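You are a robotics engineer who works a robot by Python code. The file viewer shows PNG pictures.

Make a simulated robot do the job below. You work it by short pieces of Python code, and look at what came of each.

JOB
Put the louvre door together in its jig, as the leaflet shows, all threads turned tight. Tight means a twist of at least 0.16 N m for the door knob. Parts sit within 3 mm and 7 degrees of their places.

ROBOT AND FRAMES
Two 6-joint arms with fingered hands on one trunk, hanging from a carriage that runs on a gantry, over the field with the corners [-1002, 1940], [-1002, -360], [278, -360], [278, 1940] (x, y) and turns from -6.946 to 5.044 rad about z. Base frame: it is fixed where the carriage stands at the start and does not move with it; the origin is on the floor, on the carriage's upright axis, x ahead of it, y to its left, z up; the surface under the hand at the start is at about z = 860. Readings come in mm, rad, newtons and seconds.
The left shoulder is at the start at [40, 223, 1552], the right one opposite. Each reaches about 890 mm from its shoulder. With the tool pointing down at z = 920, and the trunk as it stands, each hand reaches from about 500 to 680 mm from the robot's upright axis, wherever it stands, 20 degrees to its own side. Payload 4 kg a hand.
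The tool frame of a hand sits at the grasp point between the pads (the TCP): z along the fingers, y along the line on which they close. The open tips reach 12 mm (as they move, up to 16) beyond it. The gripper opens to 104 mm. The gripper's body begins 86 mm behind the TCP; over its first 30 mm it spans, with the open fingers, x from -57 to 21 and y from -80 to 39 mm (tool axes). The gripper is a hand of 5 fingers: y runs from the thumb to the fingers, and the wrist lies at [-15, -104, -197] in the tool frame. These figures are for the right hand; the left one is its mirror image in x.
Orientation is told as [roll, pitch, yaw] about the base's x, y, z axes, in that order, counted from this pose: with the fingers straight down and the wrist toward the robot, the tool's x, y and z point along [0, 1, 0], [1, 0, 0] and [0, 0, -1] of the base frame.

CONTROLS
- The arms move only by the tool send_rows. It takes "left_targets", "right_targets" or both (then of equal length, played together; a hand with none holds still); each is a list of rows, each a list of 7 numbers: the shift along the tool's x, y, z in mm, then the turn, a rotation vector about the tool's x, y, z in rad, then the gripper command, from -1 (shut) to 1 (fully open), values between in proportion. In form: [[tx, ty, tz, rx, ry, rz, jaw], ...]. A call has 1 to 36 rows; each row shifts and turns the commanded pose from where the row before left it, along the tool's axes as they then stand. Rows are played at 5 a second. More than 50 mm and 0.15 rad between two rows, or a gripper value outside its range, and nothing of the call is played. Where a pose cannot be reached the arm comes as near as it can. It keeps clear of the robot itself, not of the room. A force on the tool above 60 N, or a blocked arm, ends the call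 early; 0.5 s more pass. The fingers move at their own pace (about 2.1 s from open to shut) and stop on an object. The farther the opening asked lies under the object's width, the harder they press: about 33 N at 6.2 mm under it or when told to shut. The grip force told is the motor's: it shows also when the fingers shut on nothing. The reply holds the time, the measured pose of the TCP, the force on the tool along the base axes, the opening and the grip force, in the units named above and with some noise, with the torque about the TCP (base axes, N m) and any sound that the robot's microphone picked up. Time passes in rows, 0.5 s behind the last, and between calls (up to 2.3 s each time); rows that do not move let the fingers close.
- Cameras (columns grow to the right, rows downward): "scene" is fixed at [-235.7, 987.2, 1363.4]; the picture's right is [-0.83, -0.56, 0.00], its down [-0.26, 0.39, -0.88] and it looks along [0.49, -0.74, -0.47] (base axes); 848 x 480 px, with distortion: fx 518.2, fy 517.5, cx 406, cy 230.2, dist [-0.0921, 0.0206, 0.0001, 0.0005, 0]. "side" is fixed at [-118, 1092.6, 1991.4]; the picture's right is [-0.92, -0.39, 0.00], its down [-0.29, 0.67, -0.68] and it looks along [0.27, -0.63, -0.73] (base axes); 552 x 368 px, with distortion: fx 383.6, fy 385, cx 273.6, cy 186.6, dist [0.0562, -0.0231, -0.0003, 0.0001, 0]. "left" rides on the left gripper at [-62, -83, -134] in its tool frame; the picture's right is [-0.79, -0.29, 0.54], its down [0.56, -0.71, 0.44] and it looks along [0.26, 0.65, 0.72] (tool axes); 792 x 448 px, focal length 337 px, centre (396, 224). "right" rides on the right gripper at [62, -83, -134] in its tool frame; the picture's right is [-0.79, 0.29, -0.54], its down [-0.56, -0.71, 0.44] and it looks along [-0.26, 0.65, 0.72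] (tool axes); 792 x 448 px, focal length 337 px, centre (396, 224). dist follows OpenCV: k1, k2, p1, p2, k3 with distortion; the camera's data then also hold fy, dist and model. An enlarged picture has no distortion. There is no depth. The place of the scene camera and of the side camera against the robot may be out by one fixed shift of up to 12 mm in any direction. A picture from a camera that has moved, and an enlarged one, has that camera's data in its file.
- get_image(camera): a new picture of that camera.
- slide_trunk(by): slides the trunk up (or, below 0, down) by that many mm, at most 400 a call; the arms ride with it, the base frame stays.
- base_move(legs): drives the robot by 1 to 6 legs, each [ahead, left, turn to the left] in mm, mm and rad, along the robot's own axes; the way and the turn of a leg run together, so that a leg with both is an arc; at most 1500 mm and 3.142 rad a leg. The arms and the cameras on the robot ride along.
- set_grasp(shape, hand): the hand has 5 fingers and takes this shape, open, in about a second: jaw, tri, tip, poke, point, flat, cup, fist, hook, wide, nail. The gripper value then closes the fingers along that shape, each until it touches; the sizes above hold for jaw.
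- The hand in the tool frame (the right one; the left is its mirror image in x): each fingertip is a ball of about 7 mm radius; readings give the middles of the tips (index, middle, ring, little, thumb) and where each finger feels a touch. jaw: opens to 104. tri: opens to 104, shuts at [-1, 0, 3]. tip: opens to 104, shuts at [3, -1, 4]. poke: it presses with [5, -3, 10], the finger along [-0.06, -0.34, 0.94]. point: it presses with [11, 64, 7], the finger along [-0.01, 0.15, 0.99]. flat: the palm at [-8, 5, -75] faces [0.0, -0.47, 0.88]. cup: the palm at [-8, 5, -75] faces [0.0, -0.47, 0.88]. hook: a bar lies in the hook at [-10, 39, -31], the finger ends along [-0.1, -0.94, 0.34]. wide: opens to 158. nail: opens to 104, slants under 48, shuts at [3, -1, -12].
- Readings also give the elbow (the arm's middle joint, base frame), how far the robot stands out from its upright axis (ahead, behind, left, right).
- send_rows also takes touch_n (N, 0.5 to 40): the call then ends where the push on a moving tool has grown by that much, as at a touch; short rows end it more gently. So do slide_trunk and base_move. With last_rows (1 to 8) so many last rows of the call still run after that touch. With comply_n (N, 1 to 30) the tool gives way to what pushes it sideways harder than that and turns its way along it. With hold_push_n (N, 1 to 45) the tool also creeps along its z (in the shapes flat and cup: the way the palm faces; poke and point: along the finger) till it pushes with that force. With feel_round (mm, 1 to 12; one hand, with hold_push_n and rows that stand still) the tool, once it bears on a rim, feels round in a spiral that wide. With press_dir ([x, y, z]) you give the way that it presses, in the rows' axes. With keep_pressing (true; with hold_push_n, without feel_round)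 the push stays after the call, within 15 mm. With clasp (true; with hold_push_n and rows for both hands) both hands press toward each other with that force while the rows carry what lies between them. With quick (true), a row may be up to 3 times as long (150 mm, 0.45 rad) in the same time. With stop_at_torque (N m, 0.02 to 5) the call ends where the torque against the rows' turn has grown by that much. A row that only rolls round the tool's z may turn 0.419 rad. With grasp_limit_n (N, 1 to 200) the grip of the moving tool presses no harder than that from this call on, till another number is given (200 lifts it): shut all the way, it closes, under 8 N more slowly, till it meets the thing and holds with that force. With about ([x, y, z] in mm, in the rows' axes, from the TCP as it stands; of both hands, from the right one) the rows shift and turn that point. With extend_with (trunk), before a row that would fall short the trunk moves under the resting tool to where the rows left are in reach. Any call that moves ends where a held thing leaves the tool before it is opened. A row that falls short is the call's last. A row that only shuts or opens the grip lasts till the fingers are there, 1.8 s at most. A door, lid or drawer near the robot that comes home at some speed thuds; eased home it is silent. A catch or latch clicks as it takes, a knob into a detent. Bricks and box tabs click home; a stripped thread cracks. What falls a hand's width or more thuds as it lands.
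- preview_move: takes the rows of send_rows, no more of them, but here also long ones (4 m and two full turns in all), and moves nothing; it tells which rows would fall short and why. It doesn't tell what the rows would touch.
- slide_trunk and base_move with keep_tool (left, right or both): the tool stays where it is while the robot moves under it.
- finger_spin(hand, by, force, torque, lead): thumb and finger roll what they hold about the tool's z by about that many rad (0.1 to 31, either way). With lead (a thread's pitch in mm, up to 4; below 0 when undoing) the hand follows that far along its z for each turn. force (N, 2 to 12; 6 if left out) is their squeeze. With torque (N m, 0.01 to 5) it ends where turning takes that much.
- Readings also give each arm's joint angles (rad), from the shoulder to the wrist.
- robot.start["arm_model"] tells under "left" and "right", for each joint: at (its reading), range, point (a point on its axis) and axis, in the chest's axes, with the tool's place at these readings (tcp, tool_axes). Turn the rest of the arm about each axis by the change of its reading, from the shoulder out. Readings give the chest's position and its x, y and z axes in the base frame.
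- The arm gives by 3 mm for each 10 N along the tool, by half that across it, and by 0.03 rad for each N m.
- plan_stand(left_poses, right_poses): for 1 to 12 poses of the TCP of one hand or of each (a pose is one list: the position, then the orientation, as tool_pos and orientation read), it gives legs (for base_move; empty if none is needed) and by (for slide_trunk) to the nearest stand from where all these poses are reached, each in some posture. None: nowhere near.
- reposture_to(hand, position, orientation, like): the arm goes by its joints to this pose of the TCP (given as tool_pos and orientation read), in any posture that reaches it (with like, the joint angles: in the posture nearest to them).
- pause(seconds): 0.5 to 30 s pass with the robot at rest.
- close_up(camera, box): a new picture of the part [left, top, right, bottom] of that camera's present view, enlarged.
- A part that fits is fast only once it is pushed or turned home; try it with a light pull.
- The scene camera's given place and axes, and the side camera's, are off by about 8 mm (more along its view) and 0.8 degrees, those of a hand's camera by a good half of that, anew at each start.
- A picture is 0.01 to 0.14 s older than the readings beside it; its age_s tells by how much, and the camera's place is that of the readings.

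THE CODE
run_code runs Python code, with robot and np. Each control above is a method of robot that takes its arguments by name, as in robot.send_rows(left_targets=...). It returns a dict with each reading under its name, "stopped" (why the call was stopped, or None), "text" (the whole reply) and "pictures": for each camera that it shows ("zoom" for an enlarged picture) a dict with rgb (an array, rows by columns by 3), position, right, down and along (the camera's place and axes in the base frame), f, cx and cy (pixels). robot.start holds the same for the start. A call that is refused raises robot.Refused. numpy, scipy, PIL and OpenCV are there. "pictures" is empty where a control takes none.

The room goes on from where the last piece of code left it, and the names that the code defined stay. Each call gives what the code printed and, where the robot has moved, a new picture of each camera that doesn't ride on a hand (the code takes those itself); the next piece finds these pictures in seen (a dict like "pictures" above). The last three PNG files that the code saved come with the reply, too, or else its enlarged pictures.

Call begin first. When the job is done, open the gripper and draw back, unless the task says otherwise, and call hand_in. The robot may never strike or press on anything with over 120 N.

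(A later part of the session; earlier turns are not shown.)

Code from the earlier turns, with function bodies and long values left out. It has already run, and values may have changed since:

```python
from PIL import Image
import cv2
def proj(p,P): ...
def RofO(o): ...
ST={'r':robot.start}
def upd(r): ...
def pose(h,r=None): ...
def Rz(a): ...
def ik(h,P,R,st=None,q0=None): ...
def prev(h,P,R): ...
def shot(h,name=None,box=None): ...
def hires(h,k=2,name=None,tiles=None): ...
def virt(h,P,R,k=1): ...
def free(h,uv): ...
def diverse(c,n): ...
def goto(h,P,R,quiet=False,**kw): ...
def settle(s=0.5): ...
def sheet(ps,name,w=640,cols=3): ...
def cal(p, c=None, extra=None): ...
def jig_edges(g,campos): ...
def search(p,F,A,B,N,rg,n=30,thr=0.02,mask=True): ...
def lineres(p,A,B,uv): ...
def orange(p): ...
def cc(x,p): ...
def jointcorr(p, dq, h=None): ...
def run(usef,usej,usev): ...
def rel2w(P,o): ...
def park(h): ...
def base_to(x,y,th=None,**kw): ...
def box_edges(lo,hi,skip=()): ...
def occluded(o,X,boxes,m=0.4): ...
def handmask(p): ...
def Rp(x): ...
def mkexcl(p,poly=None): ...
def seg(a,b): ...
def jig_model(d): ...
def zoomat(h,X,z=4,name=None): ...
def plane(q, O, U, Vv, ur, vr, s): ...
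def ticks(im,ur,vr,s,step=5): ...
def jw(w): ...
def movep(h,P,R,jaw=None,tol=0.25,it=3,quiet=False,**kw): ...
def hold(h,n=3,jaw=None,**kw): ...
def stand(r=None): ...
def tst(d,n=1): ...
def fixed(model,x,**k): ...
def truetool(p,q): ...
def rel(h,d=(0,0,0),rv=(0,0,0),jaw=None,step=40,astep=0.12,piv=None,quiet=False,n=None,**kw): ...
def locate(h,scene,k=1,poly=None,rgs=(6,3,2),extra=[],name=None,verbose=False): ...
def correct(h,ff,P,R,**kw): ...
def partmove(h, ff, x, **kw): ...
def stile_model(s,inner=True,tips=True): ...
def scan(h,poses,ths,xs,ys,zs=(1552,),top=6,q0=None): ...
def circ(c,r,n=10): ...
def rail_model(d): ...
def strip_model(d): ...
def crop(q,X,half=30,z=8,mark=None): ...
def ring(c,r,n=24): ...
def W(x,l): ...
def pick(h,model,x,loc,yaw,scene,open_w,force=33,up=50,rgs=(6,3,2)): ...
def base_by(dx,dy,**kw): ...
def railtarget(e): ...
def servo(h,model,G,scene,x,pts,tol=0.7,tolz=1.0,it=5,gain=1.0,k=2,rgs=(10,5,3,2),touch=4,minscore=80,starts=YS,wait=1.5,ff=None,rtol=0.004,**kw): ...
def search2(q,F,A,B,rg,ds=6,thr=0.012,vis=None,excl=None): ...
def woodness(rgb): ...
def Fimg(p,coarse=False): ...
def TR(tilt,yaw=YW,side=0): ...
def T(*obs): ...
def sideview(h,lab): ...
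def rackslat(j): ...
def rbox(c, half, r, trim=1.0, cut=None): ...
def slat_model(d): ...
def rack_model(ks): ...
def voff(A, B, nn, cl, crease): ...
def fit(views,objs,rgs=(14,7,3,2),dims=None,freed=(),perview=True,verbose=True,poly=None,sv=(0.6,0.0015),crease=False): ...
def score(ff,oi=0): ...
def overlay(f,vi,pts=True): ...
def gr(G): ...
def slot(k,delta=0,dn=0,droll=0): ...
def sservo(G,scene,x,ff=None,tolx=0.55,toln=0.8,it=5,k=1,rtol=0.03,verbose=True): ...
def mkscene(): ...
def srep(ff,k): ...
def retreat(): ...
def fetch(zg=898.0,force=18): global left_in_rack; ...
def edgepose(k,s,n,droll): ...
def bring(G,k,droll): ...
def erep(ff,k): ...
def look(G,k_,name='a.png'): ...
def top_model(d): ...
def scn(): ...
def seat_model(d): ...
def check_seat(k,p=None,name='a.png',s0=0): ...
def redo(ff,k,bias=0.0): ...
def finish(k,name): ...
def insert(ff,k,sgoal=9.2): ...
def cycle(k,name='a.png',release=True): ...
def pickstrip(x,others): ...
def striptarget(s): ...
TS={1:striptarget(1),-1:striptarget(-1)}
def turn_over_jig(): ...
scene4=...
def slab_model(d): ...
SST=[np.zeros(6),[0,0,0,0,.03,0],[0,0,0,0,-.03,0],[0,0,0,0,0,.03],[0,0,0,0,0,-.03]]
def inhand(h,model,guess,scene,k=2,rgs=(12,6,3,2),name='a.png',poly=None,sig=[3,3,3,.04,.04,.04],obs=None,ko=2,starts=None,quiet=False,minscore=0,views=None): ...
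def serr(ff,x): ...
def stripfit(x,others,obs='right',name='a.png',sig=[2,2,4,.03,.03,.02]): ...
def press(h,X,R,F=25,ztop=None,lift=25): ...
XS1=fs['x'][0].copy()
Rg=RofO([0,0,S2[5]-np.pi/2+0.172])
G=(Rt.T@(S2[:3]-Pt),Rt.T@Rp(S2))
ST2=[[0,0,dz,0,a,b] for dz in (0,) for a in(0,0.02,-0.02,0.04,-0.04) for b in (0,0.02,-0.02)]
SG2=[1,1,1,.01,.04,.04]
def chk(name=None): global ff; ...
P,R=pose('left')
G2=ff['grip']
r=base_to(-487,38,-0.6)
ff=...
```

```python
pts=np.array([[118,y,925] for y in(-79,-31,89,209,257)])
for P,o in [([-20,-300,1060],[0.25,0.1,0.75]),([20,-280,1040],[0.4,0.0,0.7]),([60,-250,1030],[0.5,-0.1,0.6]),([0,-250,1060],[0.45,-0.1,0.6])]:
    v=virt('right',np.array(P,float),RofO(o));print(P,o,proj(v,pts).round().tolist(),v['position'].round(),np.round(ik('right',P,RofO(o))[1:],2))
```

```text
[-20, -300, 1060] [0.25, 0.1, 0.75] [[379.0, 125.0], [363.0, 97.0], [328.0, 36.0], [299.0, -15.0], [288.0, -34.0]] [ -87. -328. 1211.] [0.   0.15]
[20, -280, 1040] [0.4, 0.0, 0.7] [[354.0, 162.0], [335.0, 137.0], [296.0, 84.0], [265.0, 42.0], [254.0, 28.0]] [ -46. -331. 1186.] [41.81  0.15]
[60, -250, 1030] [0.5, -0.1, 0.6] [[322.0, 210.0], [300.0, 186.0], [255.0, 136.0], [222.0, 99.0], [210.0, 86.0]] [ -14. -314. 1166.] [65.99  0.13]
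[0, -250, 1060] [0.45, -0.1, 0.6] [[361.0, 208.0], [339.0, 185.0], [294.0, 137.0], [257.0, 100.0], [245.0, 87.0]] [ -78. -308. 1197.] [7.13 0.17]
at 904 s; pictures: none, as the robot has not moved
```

```python
P,o=[-15,-255,1062],[0.45,-0.1,0.6]
print(np.round(ik('right',P,RofO(o))[1:],2))
r=goto('right',P,o);settle(1.5)
scene5=scene4+[fixed(strip_model,XS1)]
ff=inhand('left',strip_model,ff['grip'],scene5,sig=[1,1,1,.03,.04,.04],starts=SST,minscore=100,rgs=(10,5,3,2),name='a.png',obs='right');print(gr(ff['grip']),ff['score'])
Image.fromarray(overlay(ff,1)).save('b.png')
```

```text
[0.   0.18]
R t=905 pos [ -16.2 -257.  1062.2] ori [ 0.446 -0.098  0.6  ] F [ 0.1  0.9 -0.2] T [-0.04 -0.02 -0.01] w 64.5 g 0.0 stop: None []
part [116.17  88.88 938.91] [0.0262, 0.0043, 1.5475] good [198, 152, 61, 180, 149, 78, 0, 135] in tool [-4.7  -1.48 -8.18] tool [116.7  93.7 930.7] [-0.0024, 0.0048, 0.1819]
[0.022, 0.001, 0.205] 198
at 907 s; pictures: scene, side, a.png, b.png
```

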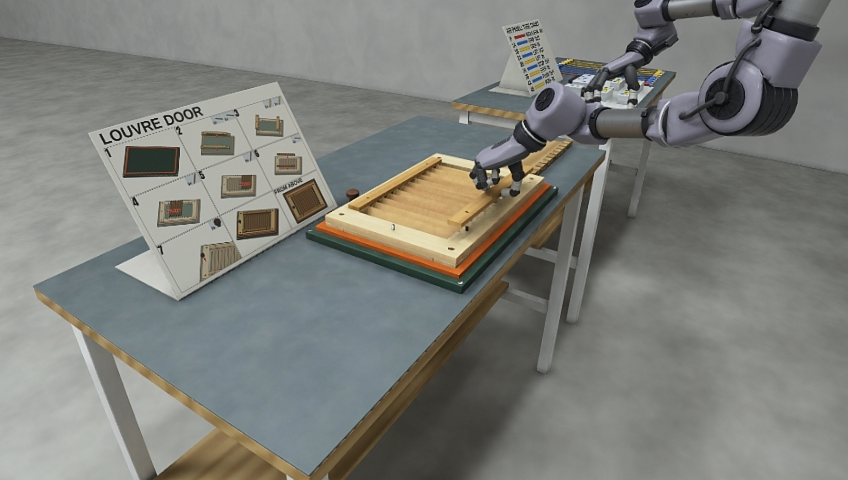

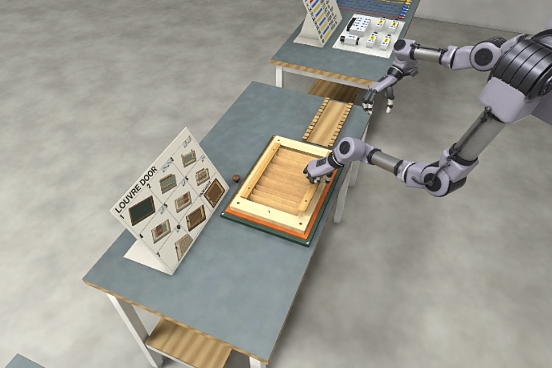

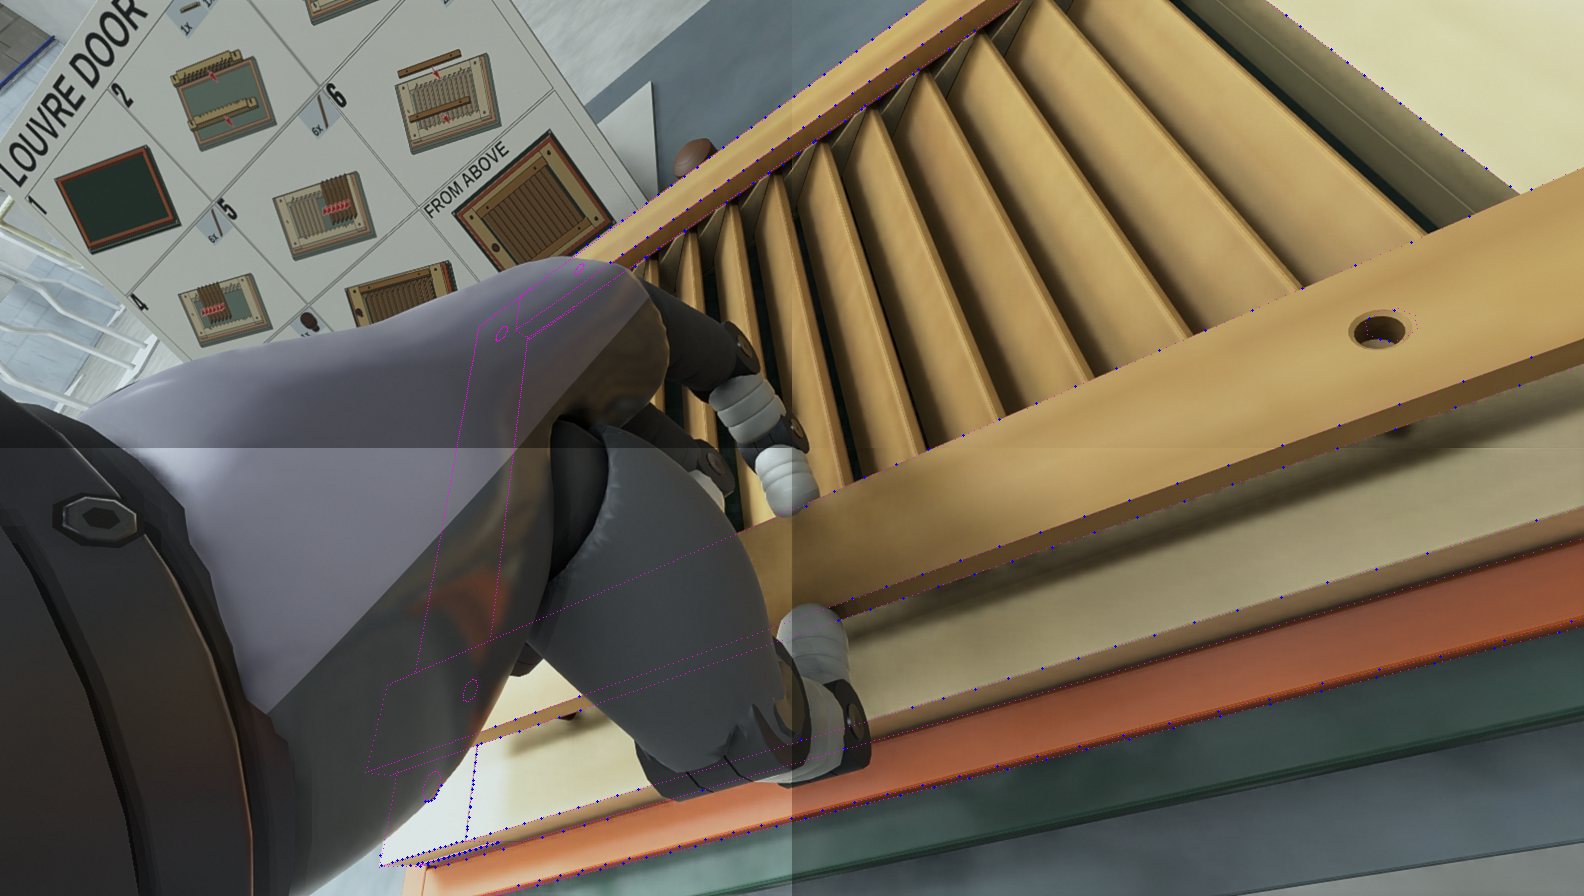

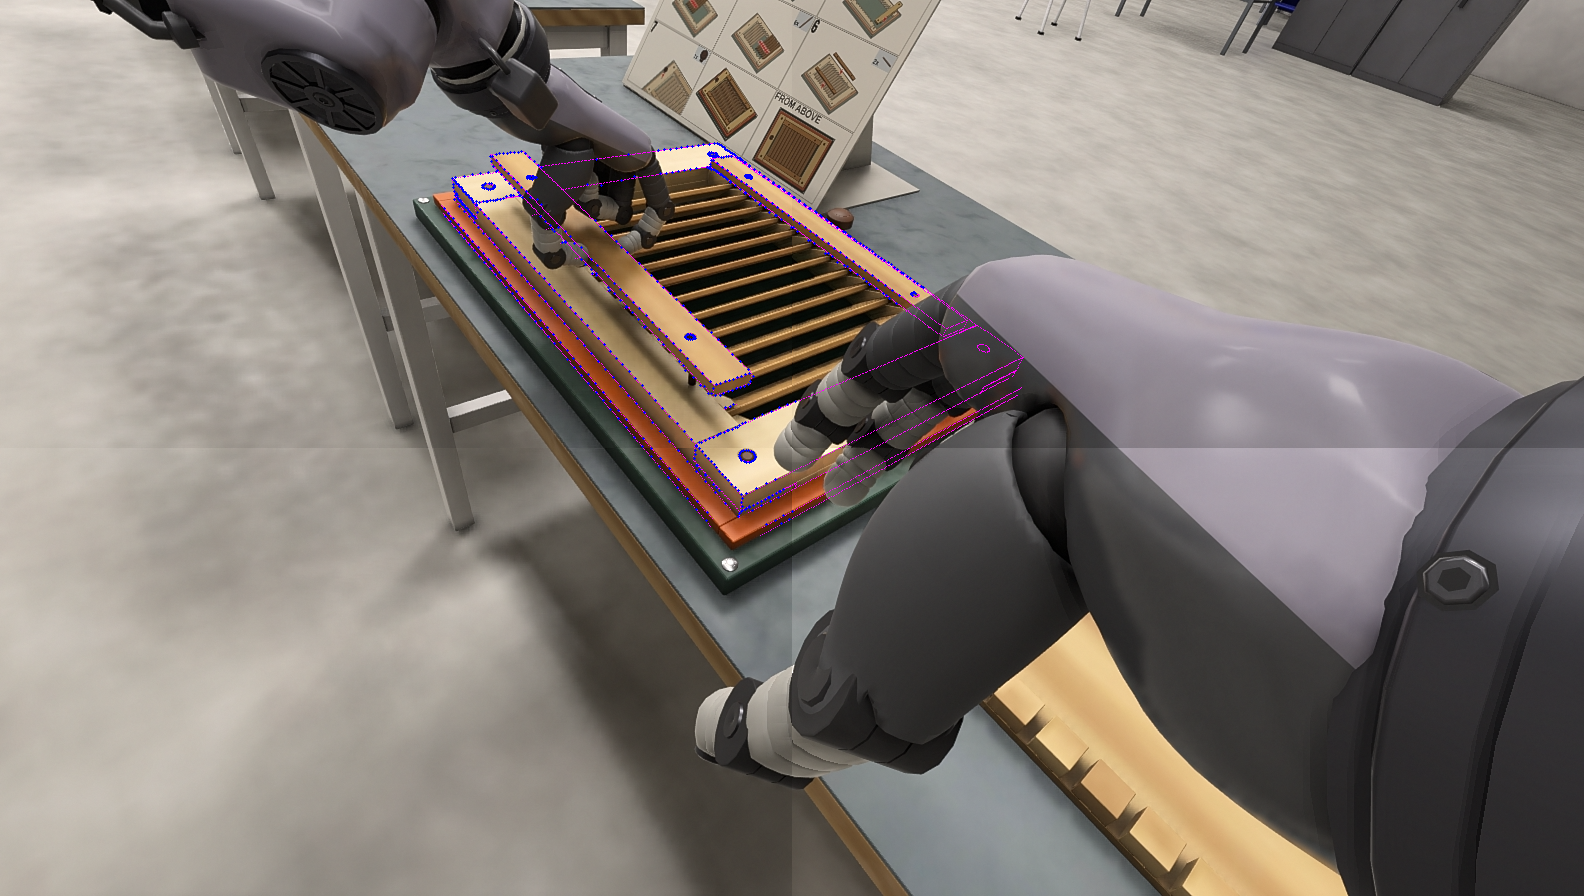

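```python
ST3=[[dx,0,0,0,a,b] for dx in(0,1.5,-1.5) for a,b in((0,0),(0,0.025),(0,-0.025))]
SG3=[1.5,1,1.5,.03,.04,.04]
G2=ff['grip']
for i in range(2):
    settle(1.5)
    ff=inhand('left',strip_model,G2,scene5,sig=SG3,starts=ST3,minscore=0,rgs=(10,5,3,2),name='a.png',obs='right');print(gr(ff['grip']),ff['score'],ST['r']['left_fingertips'][0],ST['r']['left_fingertips'][4],ST['r']['left_grasp_force'])
Image.fromarray(overlay(ff,1)[100:600,350:1000]).resize((1300,1000)).save('b.png')
```

```text
part [116.16  88.58 938.9 ] [0.0242, 0.0048, 1.5472] good [199, 152, 61, 183, 146, 80, 0, 132] in tool [-4.99 -1.53 -8.17] tool [116.7  93.7 930.7] [-0.0025, 0.0047, 0.1818]
[0.02, 0.001, 0.205] 199 [-6.8, 16.1, -12.0] [-0.7, -20.9, -12.6] 10.2
part [116.39  87.92 938.95] [0.0272, 0.0041, 1.5934] good [205, 163, 60, 184, 143, 79, 0, 131] in tool [-5.74 -1.41 -8.22] tool [116.7  93.8 930.7] [-0.0027, 0.0048, 0.1816]
[0.023, 0.001, 0.159] 205 [-6.8, 16.1, -12.0] [-1.4, -21.2, -13.9] 9.7
at 910 s; pictures: scene, side, a.png, b.png
```

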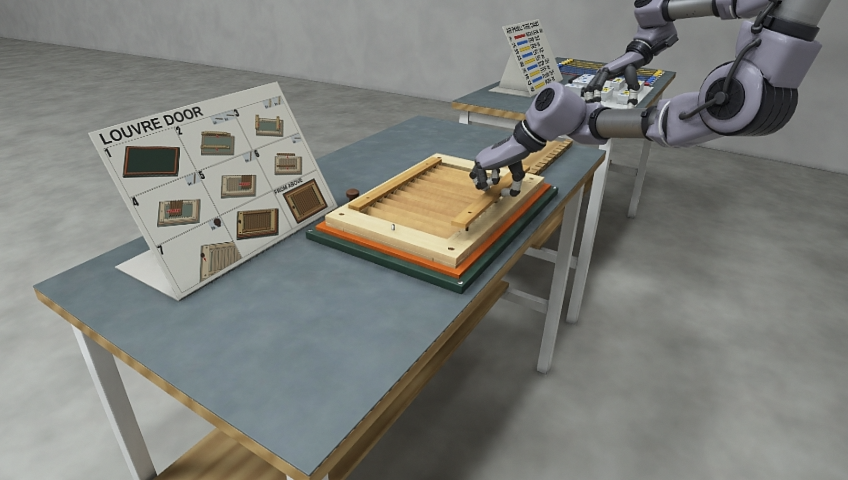

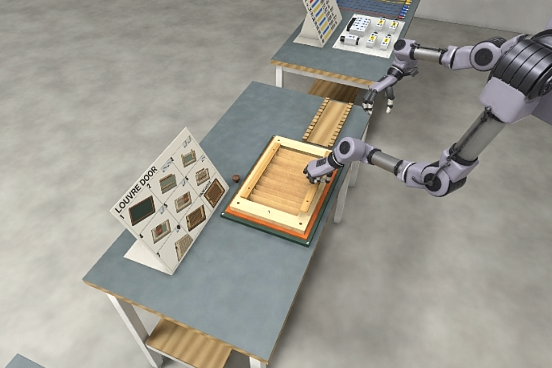

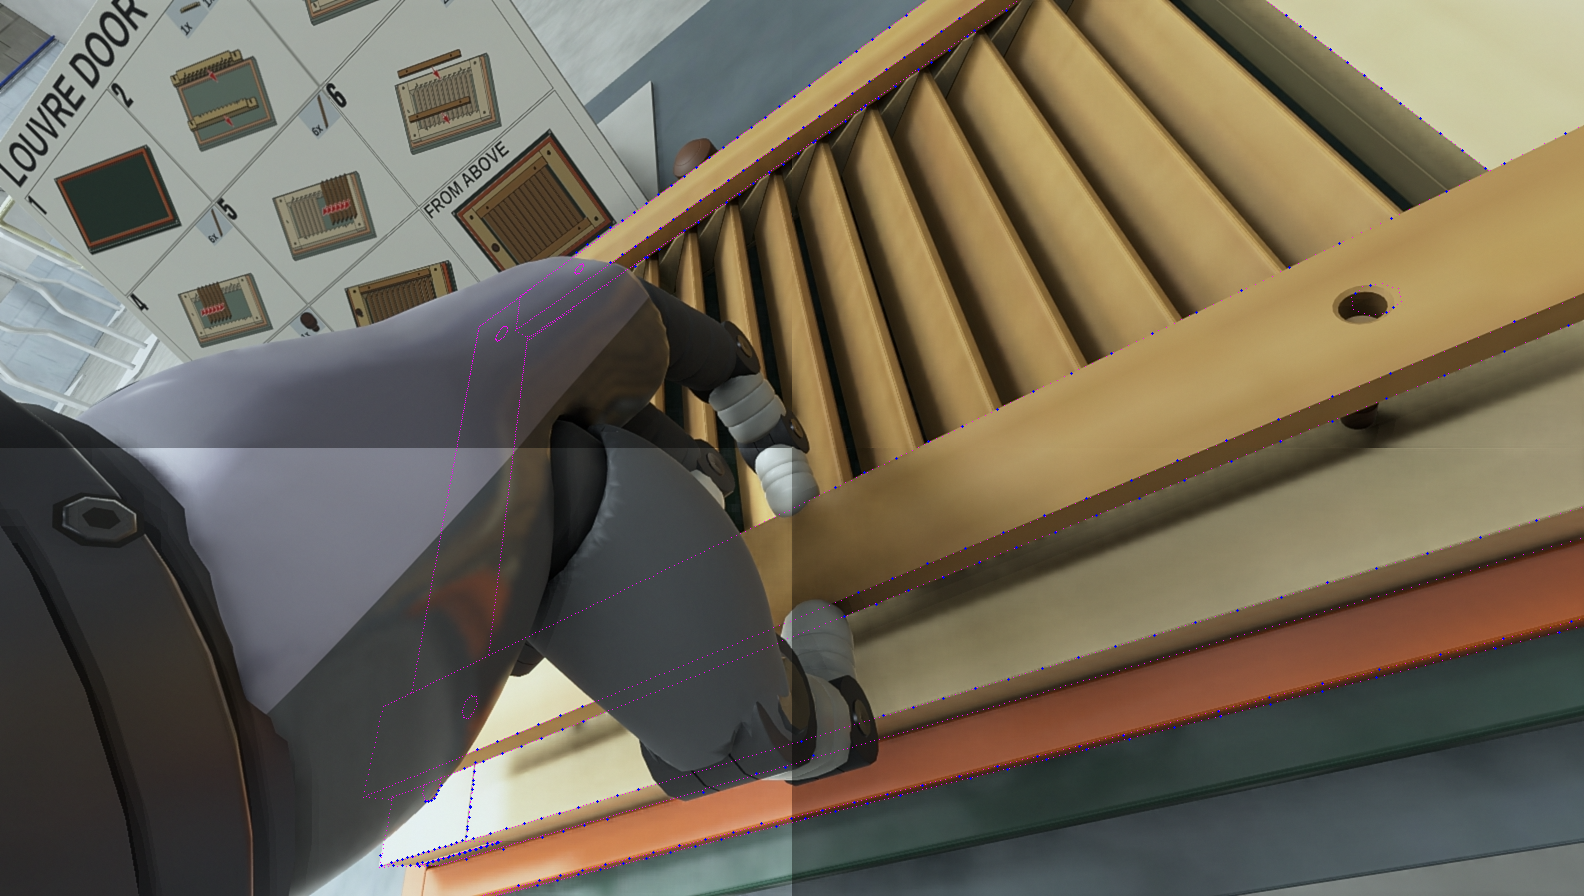

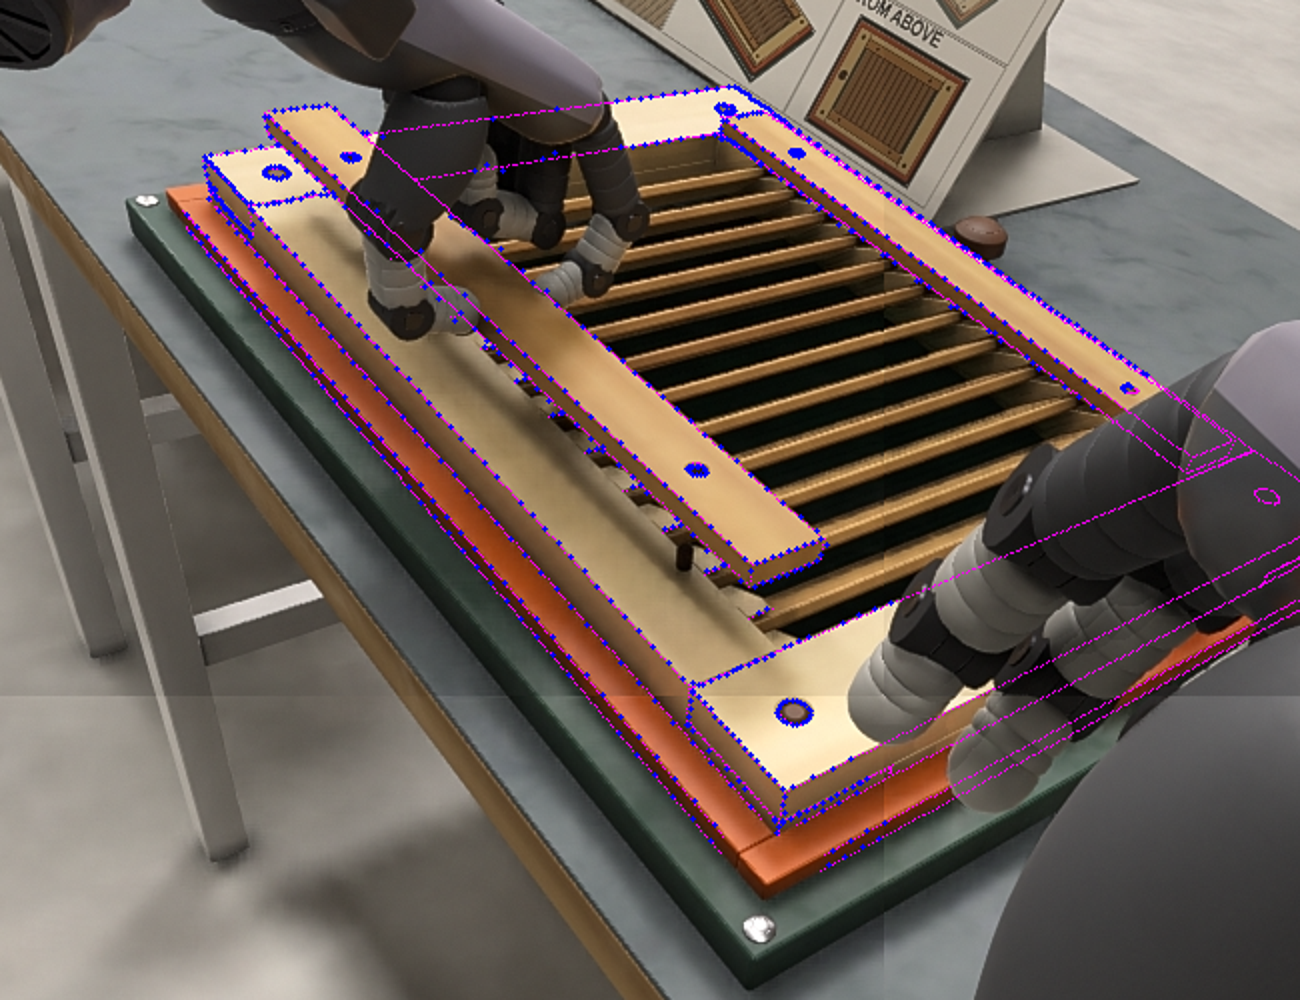

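```python
r=rel('left',[1.5,0,-17],step=3,touch_n=3);settle(1)
def holepix(h='left',box=(640,110,760,190)):
    p=shot(h,None,box);im=p['rgb'].astype(float);g=im.sum(2);m=(g<0.45*np.median(g)).astype(np.uint8)
    n,lab,st,cen=cv2.connectedComponentsWithStats(m);c=[i for i in range(1,n) if 1500<st[i,4]<20000 and st[i,2]<220]
    return [cen[i].round(0).tolist() for i in c],p
ims=[]
for i in range(12):
    settle(0.5 if i<8 else 2);c,p=holepix();ims.append(p);print(ST['r']['time'],c,ST['r']['left_fingertips'][0],ST['r']['left_fingertips'][4],ST['r']['left_grasp_force'])
sheet(ims,'a.png',w=396,cols=4)
```

```text
L t=911 pos [120.5  92.6 914.6] ori [-0.002  0.006  0.182] F [0.3 0.2 0. ] T [ 0.01 -0.05 -0.01] w 22.6 g 10.4 stop: None []
912.6 [[153.0, 72.0], [334.0, 302.0]] [-6.8, 16.1, -12.0] [0.1, -20.8, -13.2] 9.9
913.1 [[153.0, 72.0], [334.0, 302.0]] [-6.8, 16.1, -12.0] [0.1, -20.8, -13.2] 9.3
913.6 [[153.0, 72.0], [334.0, 302.0]] [-6.8, 16.1, -12.0] [0.1, -20.8, -13.2] 10.5
914.1 [[143.0, 62.0], [320.0, 277.0], [741.0, 429.0]] [-6.8, 16.1, -12.0] [0.1, -20.8, -13.2] 10.3
914.7 [[143.0, 61.0], [320.0, 277.0], [740.0, 428.0]] [-6.8, 16.1, -12.0] [0.1, -20.8, -13.2] 9.5
915.2 [[143.0, 61.0], [319.0, 277.0], [740.0, 428.0]] [-6.8, 16.1, -12.0] [0.1, -20.8, -13.2] 10.0
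915.7 [[143.0, 61.0], [319.0, 277.0], [740.0, 428.0]] [-6.8, 16.1, -12.0] [0.1, -20.8, -13.2] 10.6
916.2 [[143.0, 61.0], [320.0, 277.0], [740.0, 428.0]] [-6.8, 16.1, -12.0] [0.1, -20.8, -13.2] 10.3
918.2 [[143.0, 61.0], [319.0, 277.0], [740.0, 428.0]] [-6.8, 16.1, -12.0] [0.1, -20.8, -13.2] 9.8
920.2 [[143.0, 61.0], [319.0, 277.0], [740.0, 428.0]] [-6.8, 16.1, -12.0] [0.1, -20.8, -13.2] 9.9
922.2 [[117.0, 33.0], [273.0, 212.0]] [-6.8, 16.1, -12.0] [-2.0, -21.0, -12.5] 10.4
924.2 [[143.0, 61.0], [314.0, 277.0], [737.0, 427.0]] [-6.8, 16.1, -12.0] [-0.6, -21.3, -13.0] 9.9
at 924 s; pictures: scene, side, a.png
```

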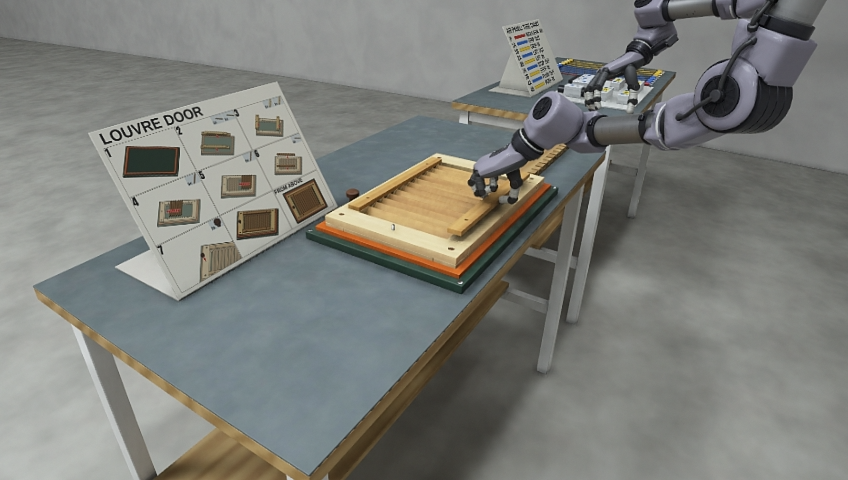

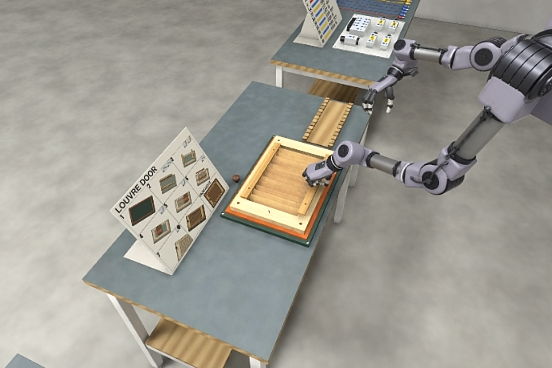

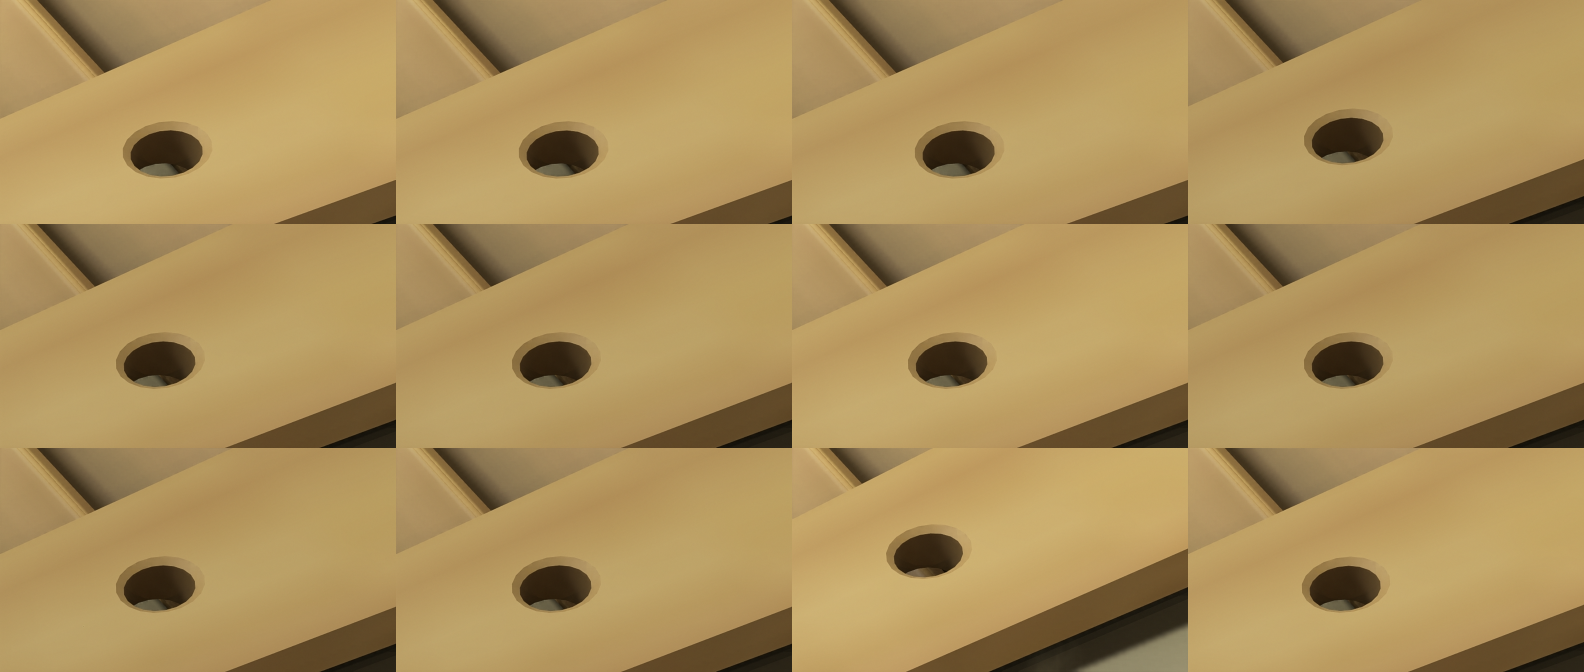

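```python
def strip2(d):
    L,W_,H=d['sL']/2,d['sW']/2,d['sH'];E=box_edges([-L,-W_,0],[L,W_,H])
    for e in(1,-1): E+=circ([e*d['ss']/2,0,H-0.8],3.2,10)
    return E,[([-L,-W_,0.2],[L,W_,H-1.5])]
vs=[hires('left',2),hires('right',2)]
G2=(np.array([-4,-1.4,-8.5]),ff['grip'][1])
for dx in(0,1.5,-1.5):
  for b in(0,-0.025):
    f2=inhand('left',strip2,G2,scene5,sig=SG3,starts=[[dx,0,0,0,0,b]],rgs=(10,5,3,2),name=None,views=vs)
    print(f2['score'],[len(o[3]) for o in f2['OB'] if o[0]==0 and o[1]==0 and o[2]>=12])
    if (dx,b)==(0,0) or f2['score']>ff['score']: ff=f2
Image.fromarray(overlay(ff,0)[100:600,1000:1584]).resize((1168,1000)).save('a.png')
Image.fromarray(overlay(ff,1)[100:600,350:1000]).resize((1300,1000)).save('b.png')
```

```text
part [119.01  90.43 922.17] [0.0307, -0.0013, 1.5709] good [204, 129, 61, 177, 135, 74, 0, 139] in tool [-3.93 -0.68 -7.8 ] tool [118.9  94.4 914.4] [-0.003, 0.005, 0.1816]
204 [2, 2, 2, 2, 2, 2, 2, 1, 2]
part [117.16  92.71 924.25] [0.04, 0.0172, 1.5995] good [67, 127, 59, 179, 131, 74, 0, 139] in tool [-1.38 -2.12 -9.86] tool [118.9  94.4 914.4] [-0.0032, 0.0051, 0.1816]
67 [1, 2, 1, 2, 2, 1]
part [119.03  90.47 922.15] [0.0305, -0.001, 1.5707] good [206, 128, 60, 176, 139, 70, 0, 140] in tool [-3.92 -0.65 -7.77] tool [118.9  94.4 914.4] [-0.0031, 0.005, 0.1815]
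206 [2, 2, 1, 2, 2, 2, 2, 2, 2, 2]
part [118.44  92.2  920.95] [0.0214, -0.0066, 1.5946] good [100, 126, 58, 177, 129, 74, 0, 139] in tool [-2.11 -0.92 -6.56] tool [118.9  94.4 914.4] [-0.0031, 0.0051, 0.1816]
100 [1, 1, 1, 1, 1, 1]
part [119.01  90.39 922.16] [0.0303, -0.0014, 1.571] good [209, 129, 60, 178, 139, 72, 0, 140] in tool [-3.96 -0.69 -7.78] tool [118.9  94.4 914.4] [-0.0029, 0.005, 0.1816]
209 [1, 2, 2, 2, 2, 2, 2, 2]
part [117.83  89.97 922.52] [0.0326, -0.0031, 1.6109] good [68, 127, 59, 174, 127, 75, 0, 140] in tool [-4.21 -1.93 -8.11] tool [118.9  94.4 914.4] [-0.0032, 0.0051, 0.1815]
68 [2, 1, 1]
at 924 s; pictures: a.png, b.png
```

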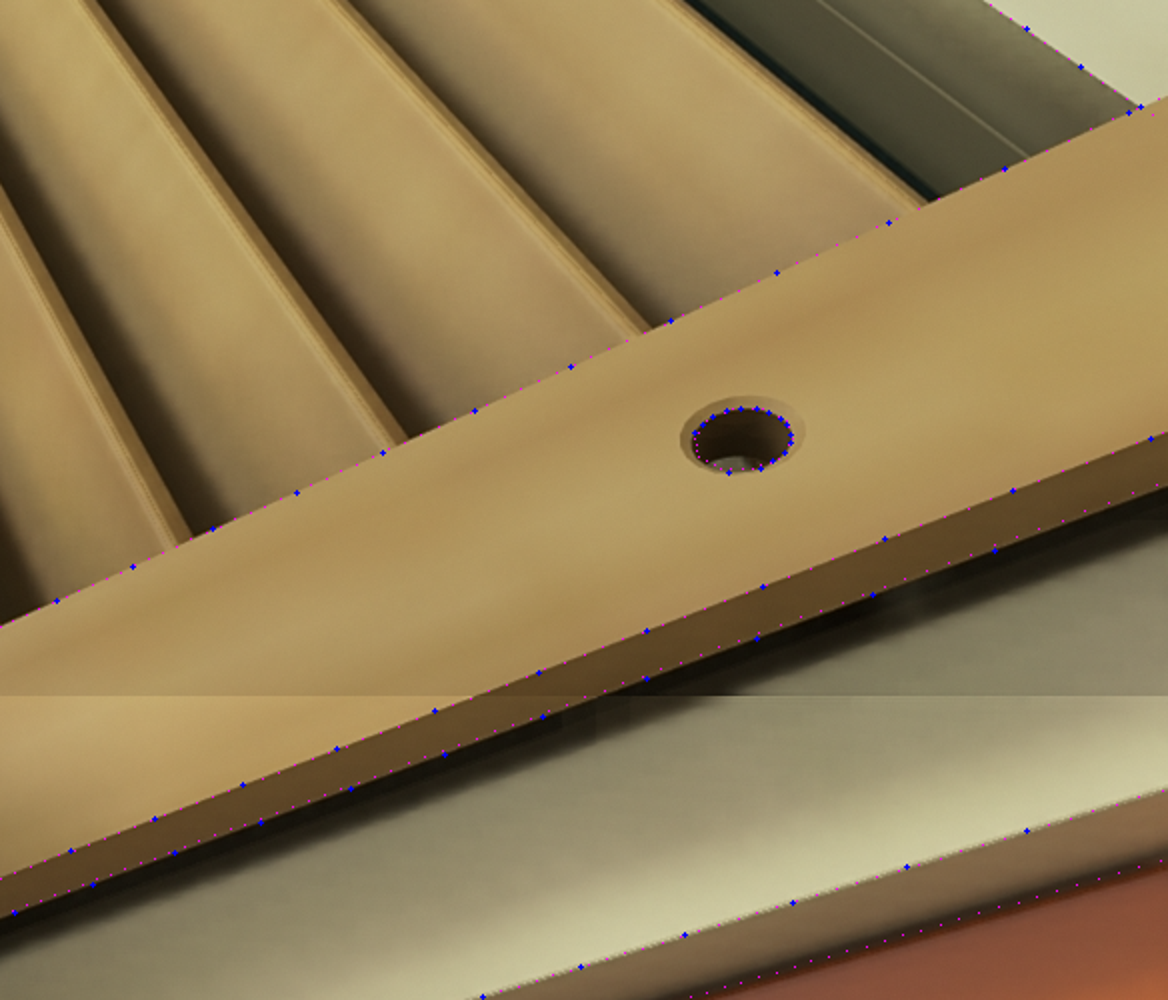

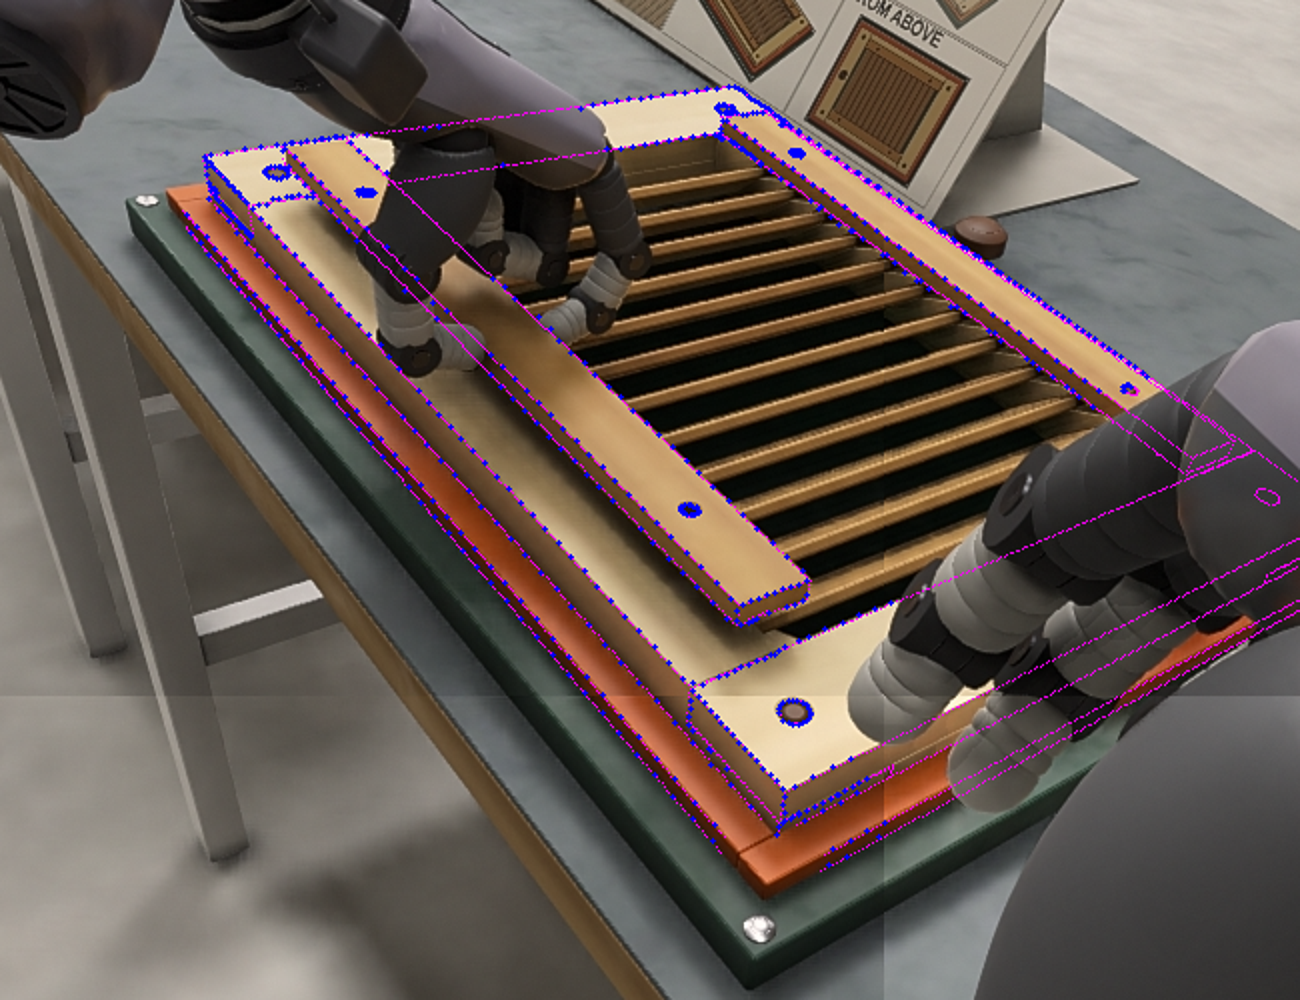

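```python
G2=ff['grip'];ST4=[[0,0,0,0,0,b] for b in(0,0.02,-0.02,0.035,-0.035)]+[[0,0,0,0,a,0] for a in(0.02,-0.02)]
def meas(name=None):
    global ff
    ff=inhand('left',strip2,G2,scene5,sig=SG3,starts=ST4,minscore=175,rgs=(10,5,3,2),name=name,obs='right',quiet=True)
    e=np.array(serr(ff,TS[1]));print('t',ST['r']['time'],e.tolist(),'roll',ff['x'][0][3].round(3),'sc',ff['score'],gr(ff['grip']),ff['grip'][0].round(1));return e
e=np.array(serr(ff,TS[1]));ok=False
for i in range(7):
    if np.linalg.norm(e[:,:2],axis=1).max()<1.0 and e[:,2].max()<14 and ff['score']>150: ok=True;break
    x=TS[1]+[0,0,12.5,0.015,0,0]
    if abs(e[0,0]-e[1,0])<1.2 and abs(e[0,2]-e[1,2])<2: r=rel('left',np.array([0,0,12.5])-e.mean(0),n=2,touch_n=3,quiet=True)
    else: r=partmove('left',ff,x,n=2,touch_n=3,quiet=True)
    if r['stopped']: print(r['stopped'])
    settle(0.5);e=meas()
if ok:
    r=rel('left',[0,0,-8],step=1.3,touch_n=3);e=meas('a.png')
    Image.fromarray(overlay(ff,1,False)[100:600,350:1000]).resize((1300,1000)).save('b.png')
```

```text
t 925.5 [[-0.3, -0.5, 11.9], [-0.4, -0.5, 12.3]] roll 0.03 sc 201 [0.025, 0.004, 0.183] [-4.  -0.5 -7.4]
L t=927 pos [119.6  93.  903.8] ori [-0.002  0.007  0.181] F [ 0.2  0.4 -1.3] T [ 0.01 -0.03 -0.02] w 22.6 g 9.8 stop: None []
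t 927.3 [[0.2, 0.1, 3.7], [-0.2, 0.1, 3.0]] roll 0.018 sc 200 [0.011, 0.009, 0.182] [-4.6  0.1 -6.6]
at 927 s; pictures: scene, side, a.png, b.png
```

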